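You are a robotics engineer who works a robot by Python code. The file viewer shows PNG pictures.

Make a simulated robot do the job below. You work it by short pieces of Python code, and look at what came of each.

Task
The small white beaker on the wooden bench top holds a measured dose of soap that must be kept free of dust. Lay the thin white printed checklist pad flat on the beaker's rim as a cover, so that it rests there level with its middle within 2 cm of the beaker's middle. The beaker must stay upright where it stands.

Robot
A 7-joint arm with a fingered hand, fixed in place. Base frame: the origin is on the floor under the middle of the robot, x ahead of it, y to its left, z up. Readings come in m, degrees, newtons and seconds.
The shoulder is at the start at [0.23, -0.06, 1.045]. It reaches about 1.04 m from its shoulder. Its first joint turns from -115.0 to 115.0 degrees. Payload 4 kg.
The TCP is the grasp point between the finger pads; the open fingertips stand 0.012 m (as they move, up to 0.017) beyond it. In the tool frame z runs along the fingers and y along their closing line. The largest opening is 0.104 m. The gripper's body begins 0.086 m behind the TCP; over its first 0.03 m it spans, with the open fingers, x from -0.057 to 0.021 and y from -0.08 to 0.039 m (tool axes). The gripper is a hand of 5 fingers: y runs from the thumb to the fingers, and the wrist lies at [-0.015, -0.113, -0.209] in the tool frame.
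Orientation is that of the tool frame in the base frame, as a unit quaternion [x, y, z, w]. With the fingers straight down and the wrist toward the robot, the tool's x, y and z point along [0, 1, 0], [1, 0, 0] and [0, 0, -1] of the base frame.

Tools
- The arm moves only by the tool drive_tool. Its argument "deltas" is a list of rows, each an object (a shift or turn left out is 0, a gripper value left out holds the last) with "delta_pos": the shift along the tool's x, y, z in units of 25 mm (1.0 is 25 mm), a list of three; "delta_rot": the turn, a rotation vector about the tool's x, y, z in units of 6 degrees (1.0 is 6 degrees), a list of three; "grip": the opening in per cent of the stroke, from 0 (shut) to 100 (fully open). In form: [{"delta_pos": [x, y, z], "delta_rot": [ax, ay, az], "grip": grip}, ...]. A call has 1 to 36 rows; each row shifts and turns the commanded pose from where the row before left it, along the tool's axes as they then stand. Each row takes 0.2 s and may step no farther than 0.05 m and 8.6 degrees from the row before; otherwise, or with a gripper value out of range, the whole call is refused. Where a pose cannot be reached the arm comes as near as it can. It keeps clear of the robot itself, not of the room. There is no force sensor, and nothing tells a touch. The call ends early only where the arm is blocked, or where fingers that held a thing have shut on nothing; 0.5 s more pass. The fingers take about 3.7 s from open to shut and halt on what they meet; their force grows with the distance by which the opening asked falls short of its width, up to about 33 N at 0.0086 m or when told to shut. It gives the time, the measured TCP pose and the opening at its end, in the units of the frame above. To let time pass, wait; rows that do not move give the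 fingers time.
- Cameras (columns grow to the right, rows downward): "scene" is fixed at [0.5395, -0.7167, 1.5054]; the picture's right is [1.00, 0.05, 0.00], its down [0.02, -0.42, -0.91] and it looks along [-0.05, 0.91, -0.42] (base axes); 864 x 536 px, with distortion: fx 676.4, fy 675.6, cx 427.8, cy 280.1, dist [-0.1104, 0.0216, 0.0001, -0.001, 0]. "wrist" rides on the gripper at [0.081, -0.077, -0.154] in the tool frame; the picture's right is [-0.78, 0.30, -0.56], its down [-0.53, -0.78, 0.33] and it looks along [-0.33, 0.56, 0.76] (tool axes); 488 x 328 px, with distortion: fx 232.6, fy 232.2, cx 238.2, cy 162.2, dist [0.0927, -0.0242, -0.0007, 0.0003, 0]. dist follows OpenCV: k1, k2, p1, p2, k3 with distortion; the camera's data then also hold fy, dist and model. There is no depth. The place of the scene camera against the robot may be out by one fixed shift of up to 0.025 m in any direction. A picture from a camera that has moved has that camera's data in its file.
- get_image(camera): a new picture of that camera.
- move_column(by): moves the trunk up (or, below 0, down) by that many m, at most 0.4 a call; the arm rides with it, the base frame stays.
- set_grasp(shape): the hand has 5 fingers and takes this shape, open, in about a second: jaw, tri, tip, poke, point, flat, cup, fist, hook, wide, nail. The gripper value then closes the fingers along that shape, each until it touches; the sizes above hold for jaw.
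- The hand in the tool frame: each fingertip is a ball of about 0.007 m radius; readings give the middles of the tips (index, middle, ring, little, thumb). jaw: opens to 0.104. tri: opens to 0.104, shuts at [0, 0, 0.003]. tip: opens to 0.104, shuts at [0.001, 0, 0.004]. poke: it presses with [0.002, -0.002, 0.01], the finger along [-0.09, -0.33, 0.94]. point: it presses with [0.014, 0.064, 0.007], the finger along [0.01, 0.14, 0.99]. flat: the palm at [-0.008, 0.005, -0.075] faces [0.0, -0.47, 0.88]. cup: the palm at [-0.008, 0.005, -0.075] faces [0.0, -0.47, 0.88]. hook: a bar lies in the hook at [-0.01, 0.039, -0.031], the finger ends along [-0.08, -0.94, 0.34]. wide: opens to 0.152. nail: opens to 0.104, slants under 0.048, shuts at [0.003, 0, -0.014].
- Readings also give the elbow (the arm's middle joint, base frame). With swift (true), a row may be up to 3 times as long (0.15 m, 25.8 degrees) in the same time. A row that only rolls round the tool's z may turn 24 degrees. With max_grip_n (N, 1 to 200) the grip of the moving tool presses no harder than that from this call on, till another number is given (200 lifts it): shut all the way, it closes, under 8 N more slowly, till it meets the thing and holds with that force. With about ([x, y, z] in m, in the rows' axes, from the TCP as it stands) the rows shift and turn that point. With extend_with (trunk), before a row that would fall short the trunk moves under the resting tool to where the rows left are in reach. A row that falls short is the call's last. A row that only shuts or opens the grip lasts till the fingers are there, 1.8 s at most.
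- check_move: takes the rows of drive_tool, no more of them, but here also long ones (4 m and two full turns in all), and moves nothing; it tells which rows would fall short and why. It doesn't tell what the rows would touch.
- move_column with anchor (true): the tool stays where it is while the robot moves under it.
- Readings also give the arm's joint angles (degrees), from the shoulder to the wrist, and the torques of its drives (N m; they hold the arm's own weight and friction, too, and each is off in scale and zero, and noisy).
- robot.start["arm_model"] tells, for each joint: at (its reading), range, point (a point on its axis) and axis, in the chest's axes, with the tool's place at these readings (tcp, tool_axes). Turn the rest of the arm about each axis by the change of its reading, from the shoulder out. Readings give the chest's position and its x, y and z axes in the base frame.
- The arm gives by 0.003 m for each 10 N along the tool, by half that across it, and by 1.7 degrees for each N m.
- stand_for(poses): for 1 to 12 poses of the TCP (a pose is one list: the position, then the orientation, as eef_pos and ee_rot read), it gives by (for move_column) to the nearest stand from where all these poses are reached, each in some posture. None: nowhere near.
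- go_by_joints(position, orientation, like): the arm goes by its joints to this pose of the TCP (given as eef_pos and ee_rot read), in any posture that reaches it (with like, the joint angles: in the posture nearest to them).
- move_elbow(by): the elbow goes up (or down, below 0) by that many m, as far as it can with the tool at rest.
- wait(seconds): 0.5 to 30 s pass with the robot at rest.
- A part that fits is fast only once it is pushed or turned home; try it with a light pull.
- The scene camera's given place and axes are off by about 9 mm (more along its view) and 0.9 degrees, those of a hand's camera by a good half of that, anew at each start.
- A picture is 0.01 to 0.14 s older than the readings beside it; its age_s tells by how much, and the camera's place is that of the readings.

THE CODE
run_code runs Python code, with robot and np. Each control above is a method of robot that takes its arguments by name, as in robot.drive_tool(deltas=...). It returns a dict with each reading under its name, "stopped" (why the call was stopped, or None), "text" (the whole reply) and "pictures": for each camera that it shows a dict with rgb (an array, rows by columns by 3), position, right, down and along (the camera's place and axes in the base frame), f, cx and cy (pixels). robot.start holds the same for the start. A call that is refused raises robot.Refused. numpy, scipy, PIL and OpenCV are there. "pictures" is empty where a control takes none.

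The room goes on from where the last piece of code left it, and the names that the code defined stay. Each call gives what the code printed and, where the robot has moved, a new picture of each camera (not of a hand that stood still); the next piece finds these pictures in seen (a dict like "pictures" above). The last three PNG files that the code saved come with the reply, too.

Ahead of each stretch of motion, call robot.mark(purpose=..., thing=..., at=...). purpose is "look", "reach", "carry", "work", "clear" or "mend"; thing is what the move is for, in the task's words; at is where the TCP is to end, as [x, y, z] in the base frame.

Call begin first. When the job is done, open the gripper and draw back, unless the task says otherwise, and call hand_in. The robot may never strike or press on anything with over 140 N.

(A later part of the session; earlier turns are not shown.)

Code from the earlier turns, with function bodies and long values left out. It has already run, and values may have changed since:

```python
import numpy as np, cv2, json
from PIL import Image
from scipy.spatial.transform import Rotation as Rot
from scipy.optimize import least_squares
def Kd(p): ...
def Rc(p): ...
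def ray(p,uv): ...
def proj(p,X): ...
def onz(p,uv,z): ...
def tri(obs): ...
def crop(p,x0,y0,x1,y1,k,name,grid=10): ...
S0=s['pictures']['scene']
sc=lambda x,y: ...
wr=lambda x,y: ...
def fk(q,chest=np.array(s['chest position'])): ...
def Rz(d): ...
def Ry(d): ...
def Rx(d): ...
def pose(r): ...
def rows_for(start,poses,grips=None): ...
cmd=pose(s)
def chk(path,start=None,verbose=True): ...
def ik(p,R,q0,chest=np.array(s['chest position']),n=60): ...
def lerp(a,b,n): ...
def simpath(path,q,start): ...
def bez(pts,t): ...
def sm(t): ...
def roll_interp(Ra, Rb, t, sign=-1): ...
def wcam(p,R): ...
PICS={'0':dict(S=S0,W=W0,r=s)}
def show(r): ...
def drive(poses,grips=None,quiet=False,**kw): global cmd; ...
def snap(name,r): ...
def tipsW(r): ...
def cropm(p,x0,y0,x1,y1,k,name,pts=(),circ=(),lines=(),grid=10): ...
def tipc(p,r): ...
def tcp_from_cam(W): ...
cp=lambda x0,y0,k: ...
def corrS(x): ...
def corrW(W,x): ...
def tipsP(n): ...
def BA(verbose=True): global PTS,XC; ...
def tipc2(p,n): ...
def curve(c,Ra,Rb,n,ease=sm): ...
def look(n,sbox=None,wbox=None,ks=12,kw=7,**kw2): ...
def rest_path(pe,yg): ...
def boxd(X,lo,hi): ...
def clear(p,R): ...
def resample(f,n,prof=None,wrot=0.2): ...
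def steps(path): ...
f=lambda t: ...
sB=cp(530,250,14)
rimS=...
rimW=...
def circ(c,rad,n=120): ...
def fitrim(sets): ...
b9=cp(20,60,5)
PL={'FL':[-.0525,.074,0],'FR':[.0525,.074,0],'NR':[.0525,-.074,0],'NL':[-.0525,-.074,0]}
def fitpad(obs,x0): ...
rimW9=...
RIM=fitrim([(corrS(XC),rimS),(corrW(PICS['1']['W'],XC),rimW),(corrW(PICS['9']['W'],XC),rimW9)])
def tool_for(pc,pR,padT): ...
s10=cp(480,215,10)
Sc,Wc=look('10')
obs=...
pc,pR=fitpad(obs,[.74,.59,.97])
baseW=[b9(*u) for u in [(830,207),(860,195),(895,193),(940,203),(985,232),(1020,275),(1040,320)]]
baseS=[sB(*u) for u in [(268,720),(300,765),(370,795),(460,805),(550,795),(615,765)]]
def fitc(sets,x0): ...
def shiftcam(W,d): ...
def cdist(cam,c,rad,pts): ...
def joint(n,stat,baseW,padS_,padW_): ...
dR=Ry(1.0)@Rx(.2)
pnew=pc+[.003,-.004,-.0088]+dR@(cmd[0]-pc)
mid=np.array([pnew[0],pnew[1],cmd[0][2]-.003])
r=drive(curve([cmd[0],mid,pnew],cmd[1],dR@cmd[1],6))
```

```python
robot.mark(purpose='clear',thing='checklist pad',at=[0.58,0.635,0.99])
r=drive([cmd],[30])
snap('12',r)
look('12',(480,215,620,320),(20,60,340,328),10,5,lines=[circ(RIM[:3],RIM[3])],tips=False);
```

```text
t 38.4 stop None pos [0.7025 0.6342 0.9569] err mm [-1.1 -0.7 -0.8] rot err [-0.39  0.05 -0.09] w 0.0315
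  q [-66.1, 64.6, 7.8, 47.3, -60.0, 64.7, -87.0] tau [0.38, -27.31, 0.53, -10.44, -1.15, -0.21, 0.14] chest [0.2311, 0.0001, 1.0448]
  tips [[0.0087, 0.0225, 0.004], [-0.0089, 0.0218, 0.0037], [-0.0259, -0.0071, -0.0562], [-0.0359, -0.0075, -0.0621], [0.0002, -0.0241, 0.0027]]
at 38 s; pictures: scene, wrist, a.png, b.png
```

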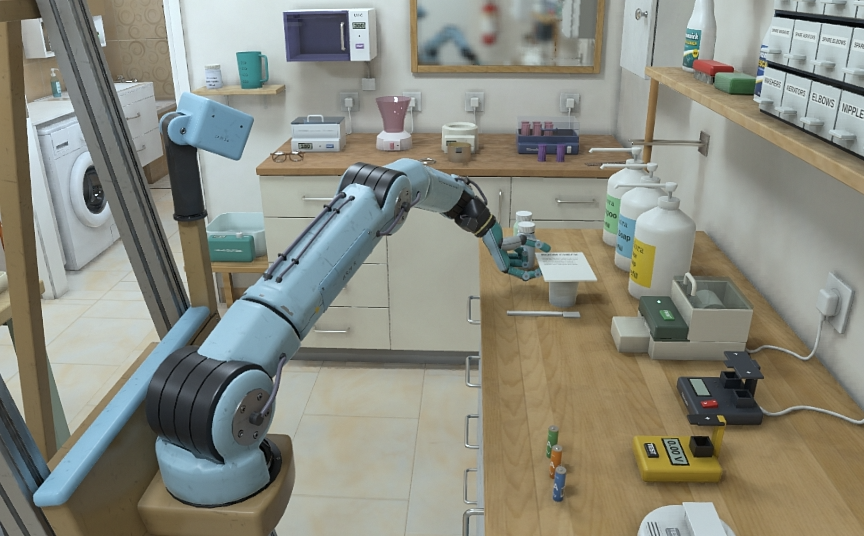

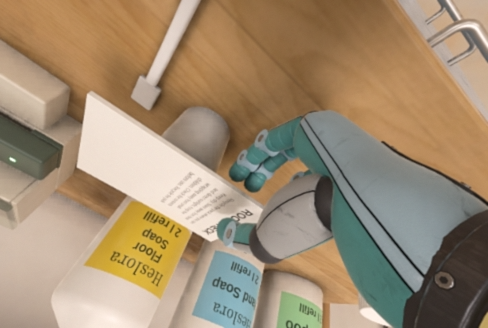

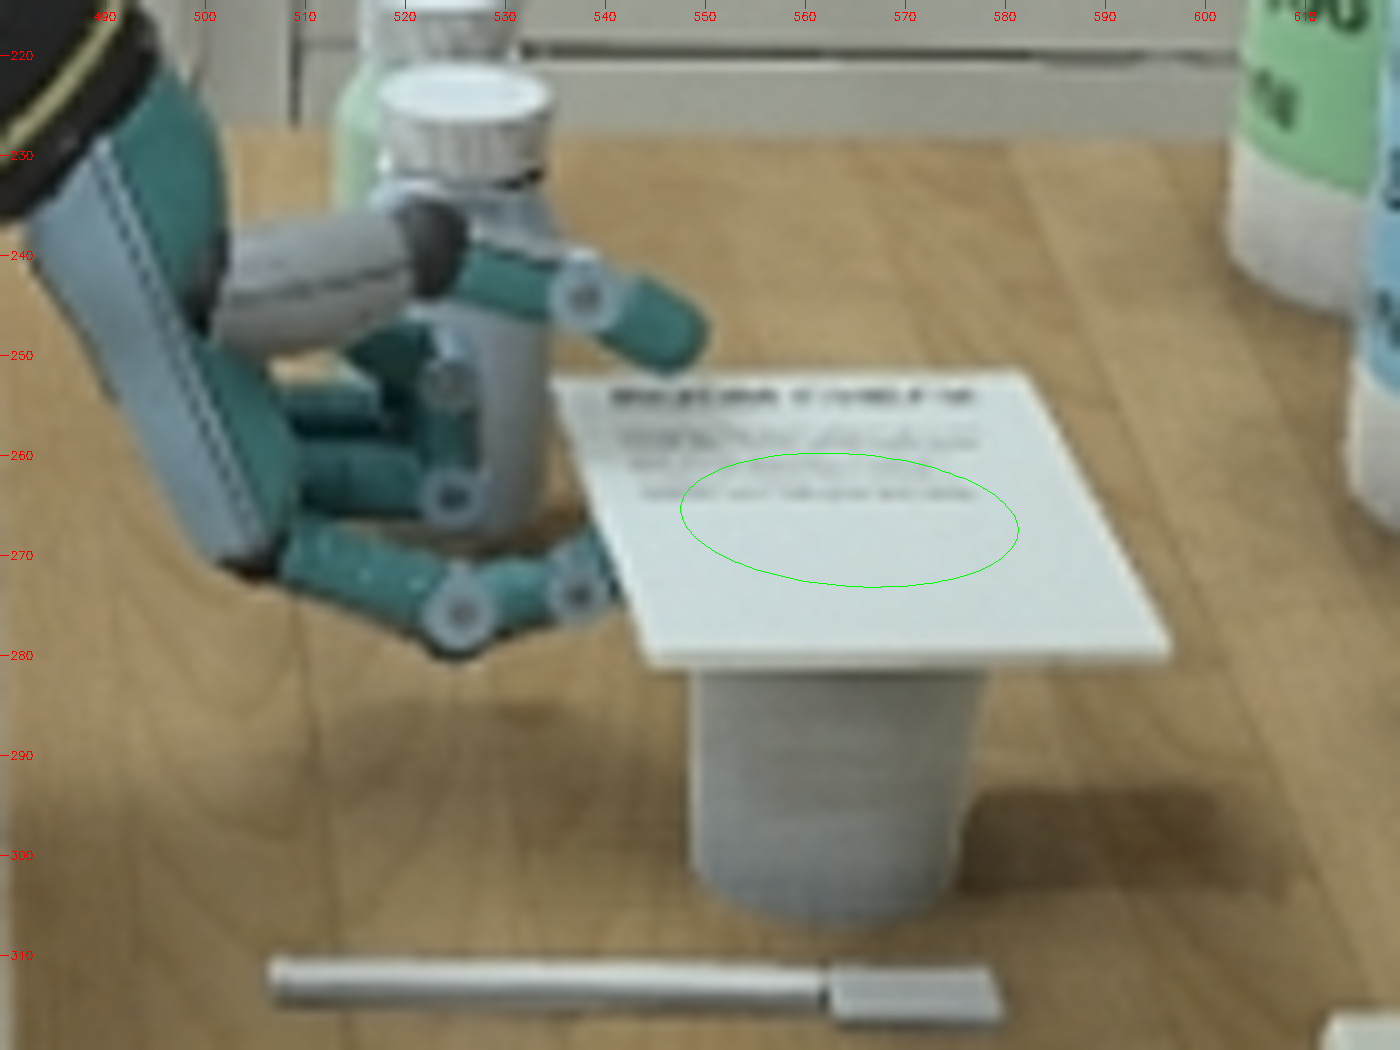

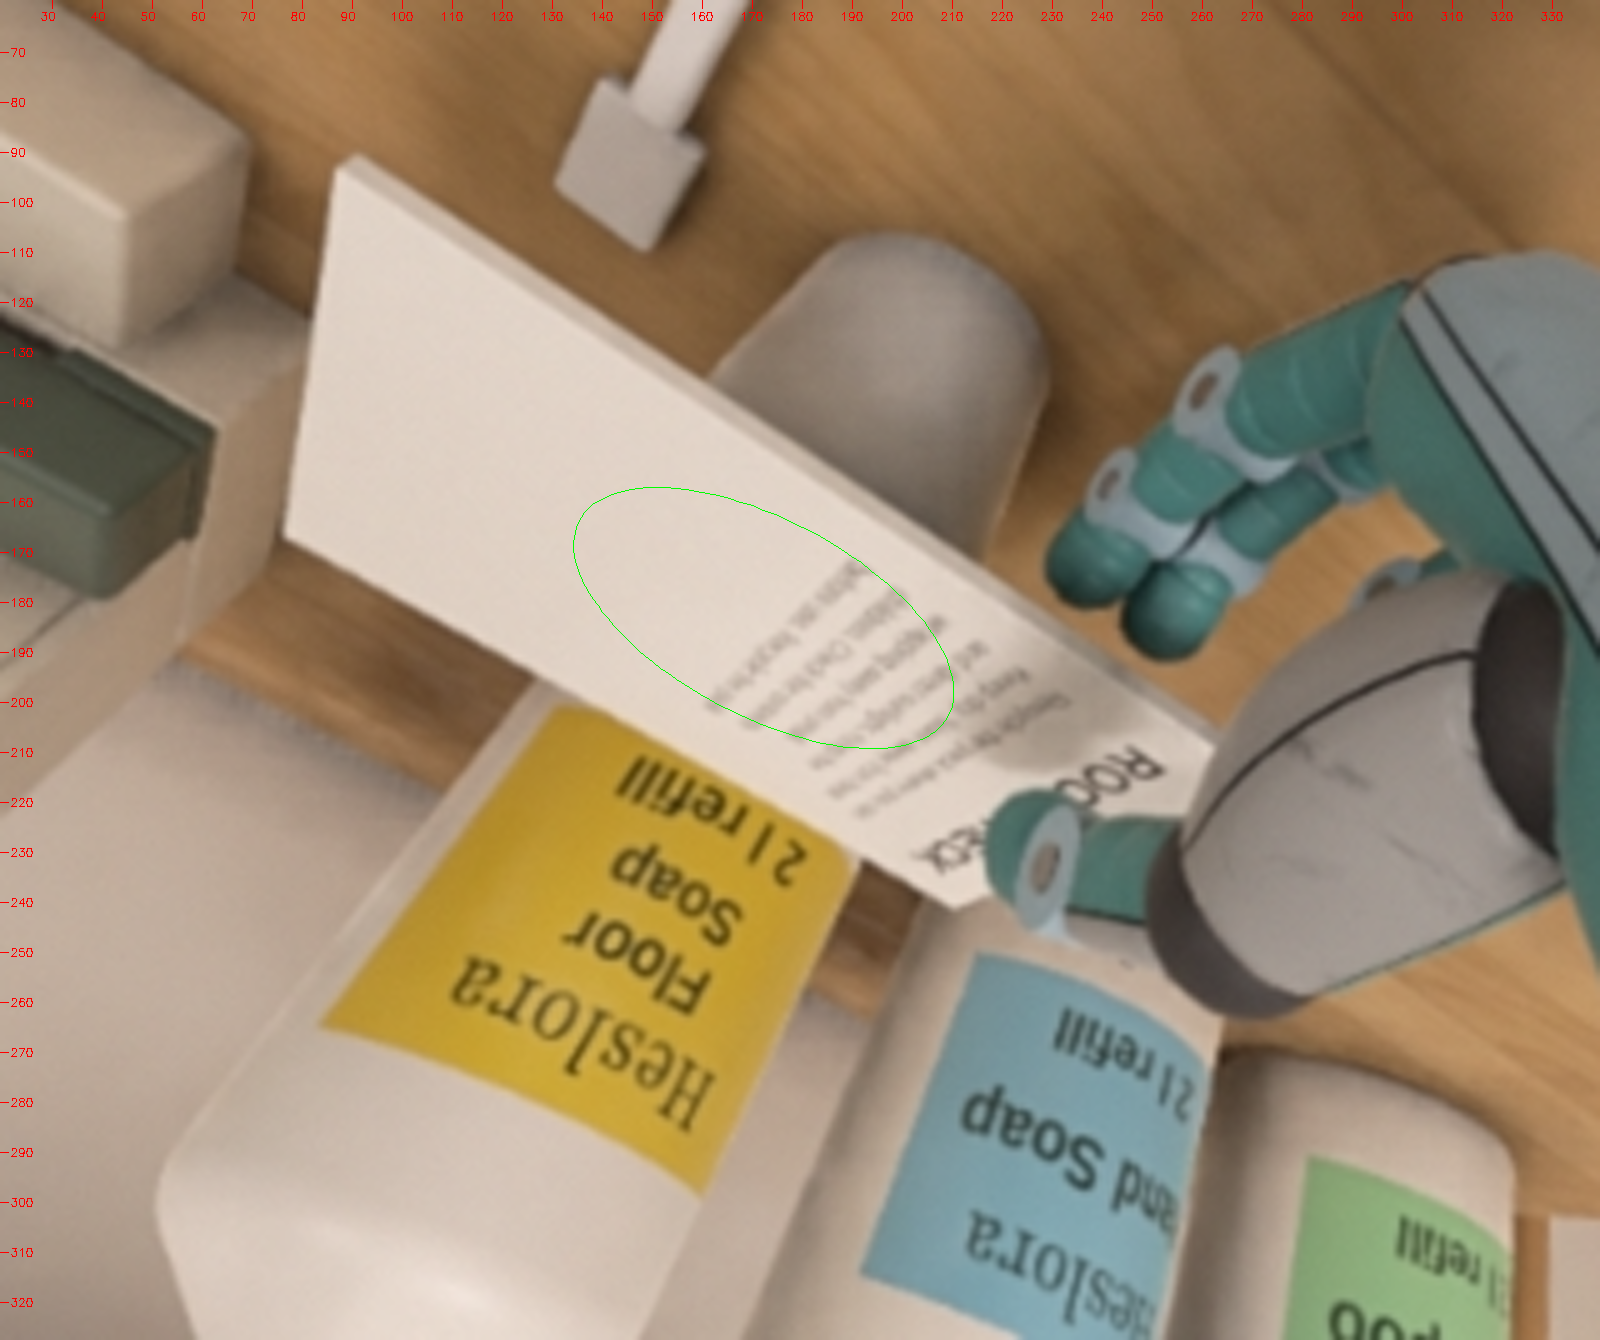

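```python
E=np.array([.54,.61,1.03])
robot.mark(purpose='clear',thing='checklist pad',at=E.tolist())
path=curve([cmd[0],cmd[0]+[-.08,0,0],cmd[0]+[-.12,0,.01],E],cmd[1],cmd[1],13)
grips=[None if p[0]>.665 else min(100,40+(p[2]-cmd[0][2])*1500) for p,_ in path]
for (p,_),g_ in zip(path,grips):print(p,g_)
if 'every row' in chk(path):
    r=drive(path,grips)
    snap('13',r)
    look('13',(500,225,620,320),(100,150,320,328),11,7,lines=[circ(RIM[:3],RIM[3])],tips=False);
    d=np.abs(PICS['13']['S']['rgb'].astype(int)-S0['rgb']).max(2)
    Image.fromarray(np.clip(d*4,0,255).astype(np.uint8)).save('c.png')
```

```text
[0.6996 0.6349 0.9577] None
[0.6888 0.6349 0.9578] None
[0.6732 0.6349 0.9584] None
[0.655  0.6347 0.9597] 43.02352420317176
[0.6359 0.634  0.9625] 47.17993417064011
[0.6171 0.6328 0.9672] 54.30150860052592
[0.5995 0.6306 0.9744] 64.98653313989685
[0.5835 0.6274 0.9839] 79.28006494382485
[0.5695 0.6234 0.9953] 96.41591750989927
[0.5576 0.6188 1.0075] 100
[0.5483 0.6145 1.0187] 100
[0.5422 0.6112 1.0269] 100
[0.54 0.61 1.03] 100
    every row is in reach
t 41.5 stop None pos [0.5385 0.6085 1.0307] err mm [-1.5 -1.5  0.7] rot err [-0.4   0.17 -0.09] w 0.0982
  q [-76.7, 48.6, 7.9, 68.6, -58.5, 70.6, -74.9] tau [-0.26, -24.65, 0.86, -9.86, -1.03, 0.18, 0.13] chest [0.231, 0.0001, 1.0449]
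  tips [[0.0094, 0.0578, 0.0033], [-0.0094, 0.059, 0.0038], [-0.0249, -0.007, -0.055], [-0.0359, -0.0075, -0.0621], [0.0013, -0.0593, 0.0023]]
at 42 s; pictures: scene, wrist, a.png, b.png, c.png
```

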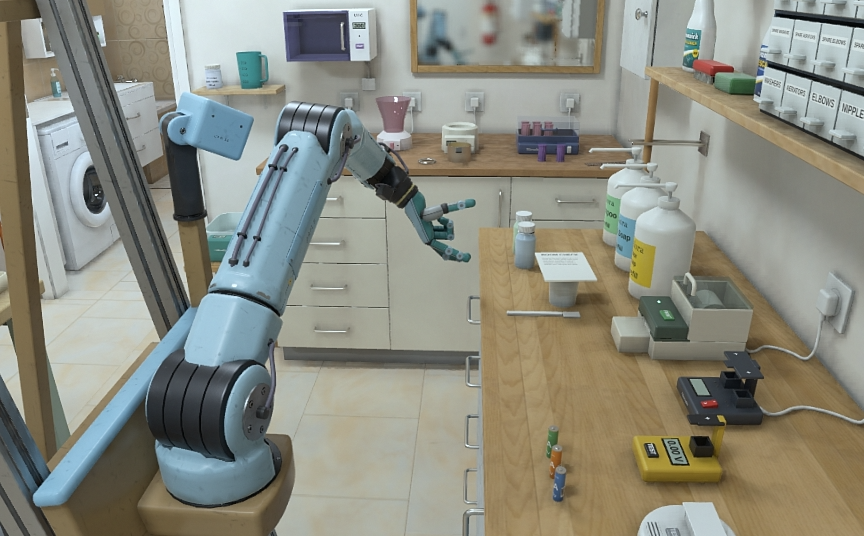

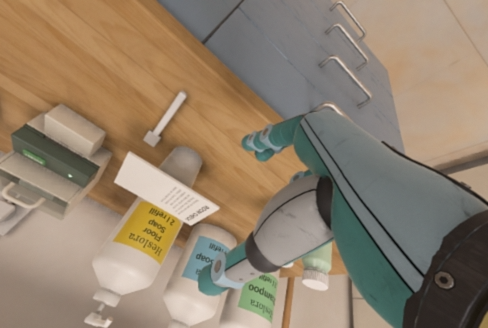

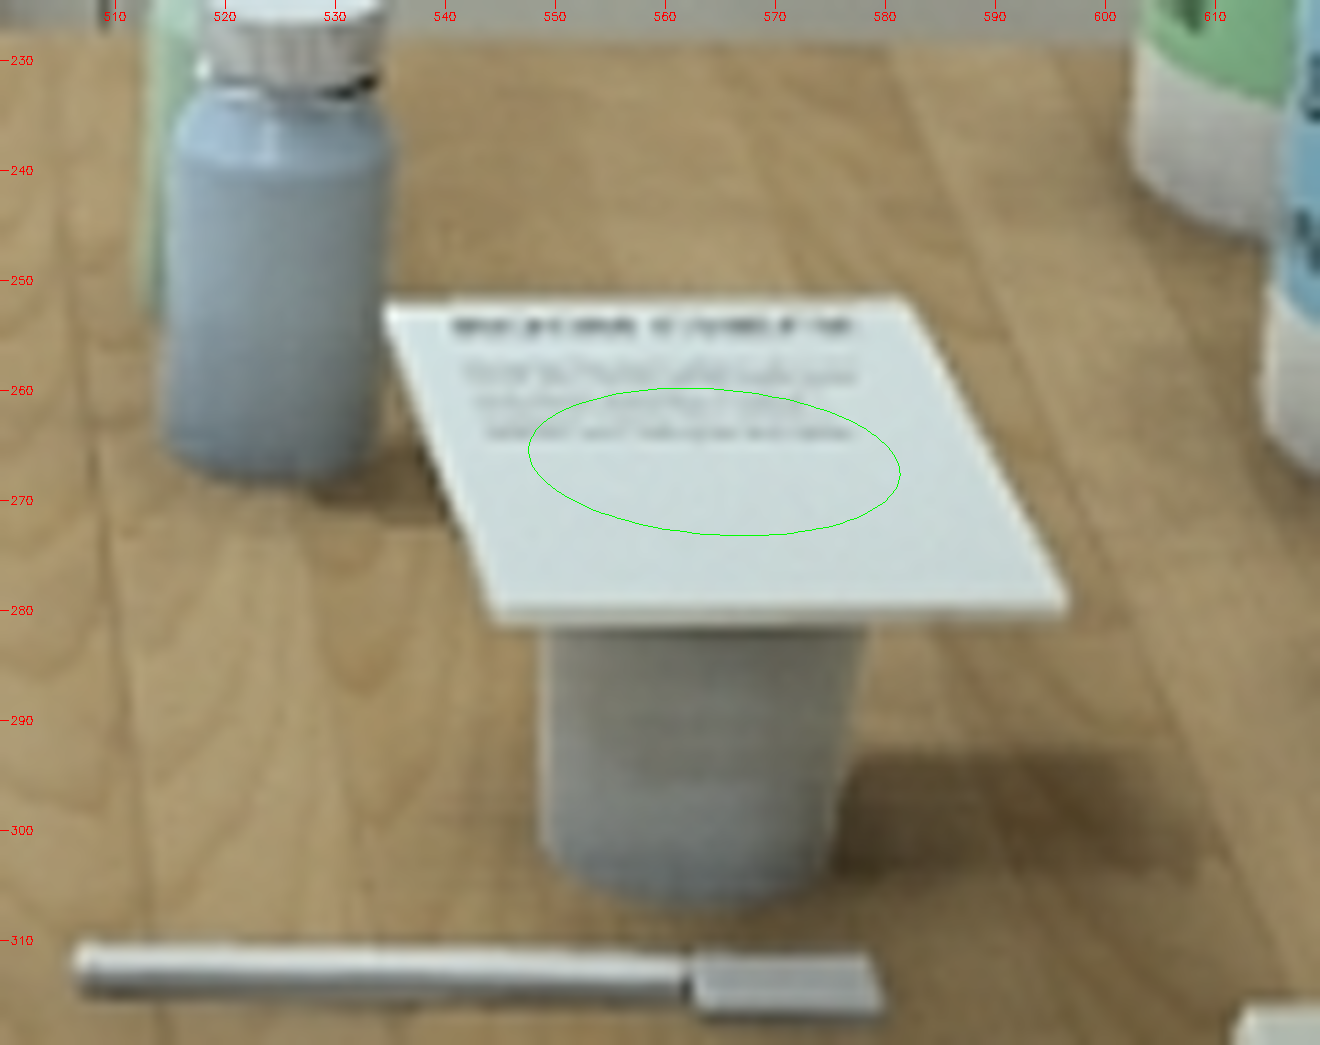

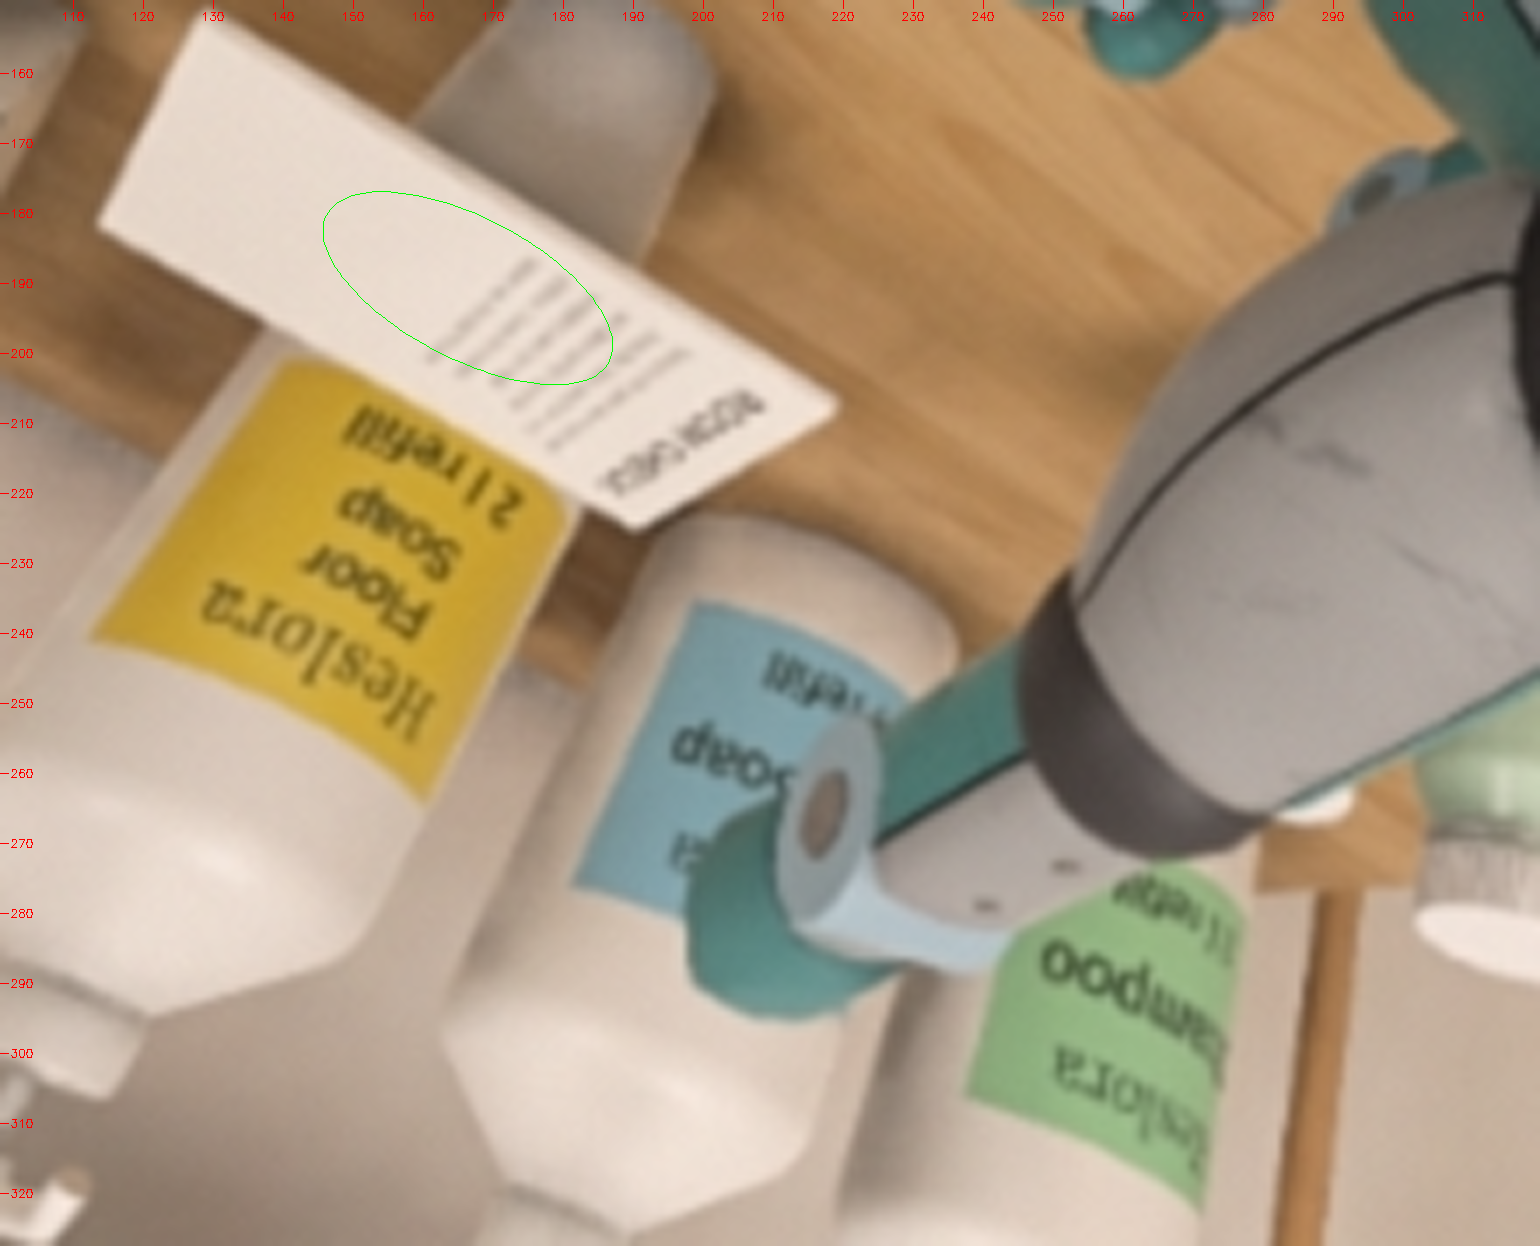

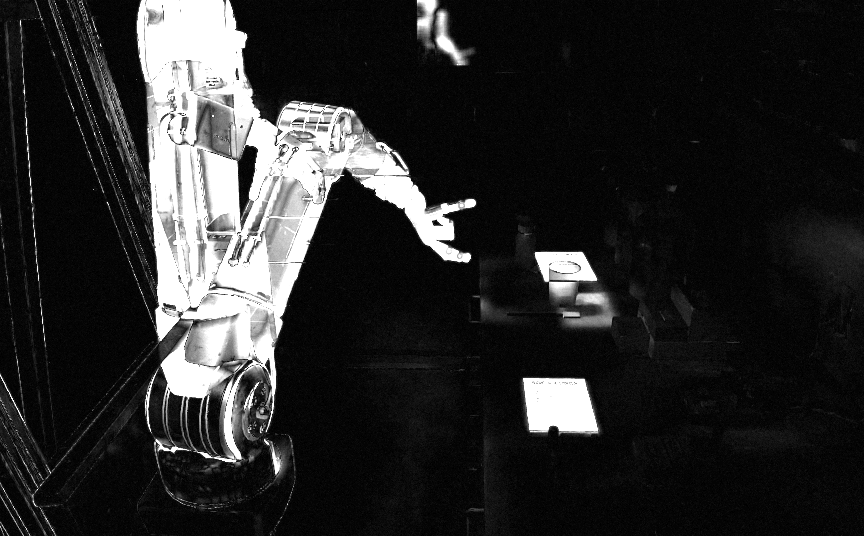

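```python
sF=cp(500,225,11);wF=cp(100,150,7)
Sc,Wc=look('13')
pc,pR=fitpad([(Sc,'FL',sF(381,301)),(Sc,'FR',sF(903,295)),(Sc,'NR',sF(1072,602)),(Sc,'NL',sF(493,606)),(Wc,'NL',wF(200,15)),(Wc,'NR',wF(95,227)),(Wc,'FR',wF(636,532)),(Wc,'FL',wF(838,411))],[.74,.59,.96])
print('pad top middle - rim middle (mm)',((pc-RIM[:3])*1e3).round(1),'tilt deg',np.degrees(np.arccos(pR[2,2])).round(2))
```

```text
pad [0.741  0.5878 0.962 ] [-0.3018 -0.7089  3.3921] res [ 0.2 -0.6  0.4 -0.9  0.1 -1.1  0.4 -0.4  0.1 -0.3  0.3 -0.8  0.1 -0.8
 -0.1 -0.5]
pad top middle - rim middle (mm) [-0.6 -0.5  5.3] tilt deg 0.77
at 42 s; pictures: none, as the robot has not moved
```

Request:
hand_in()

```text
Handed in.
```

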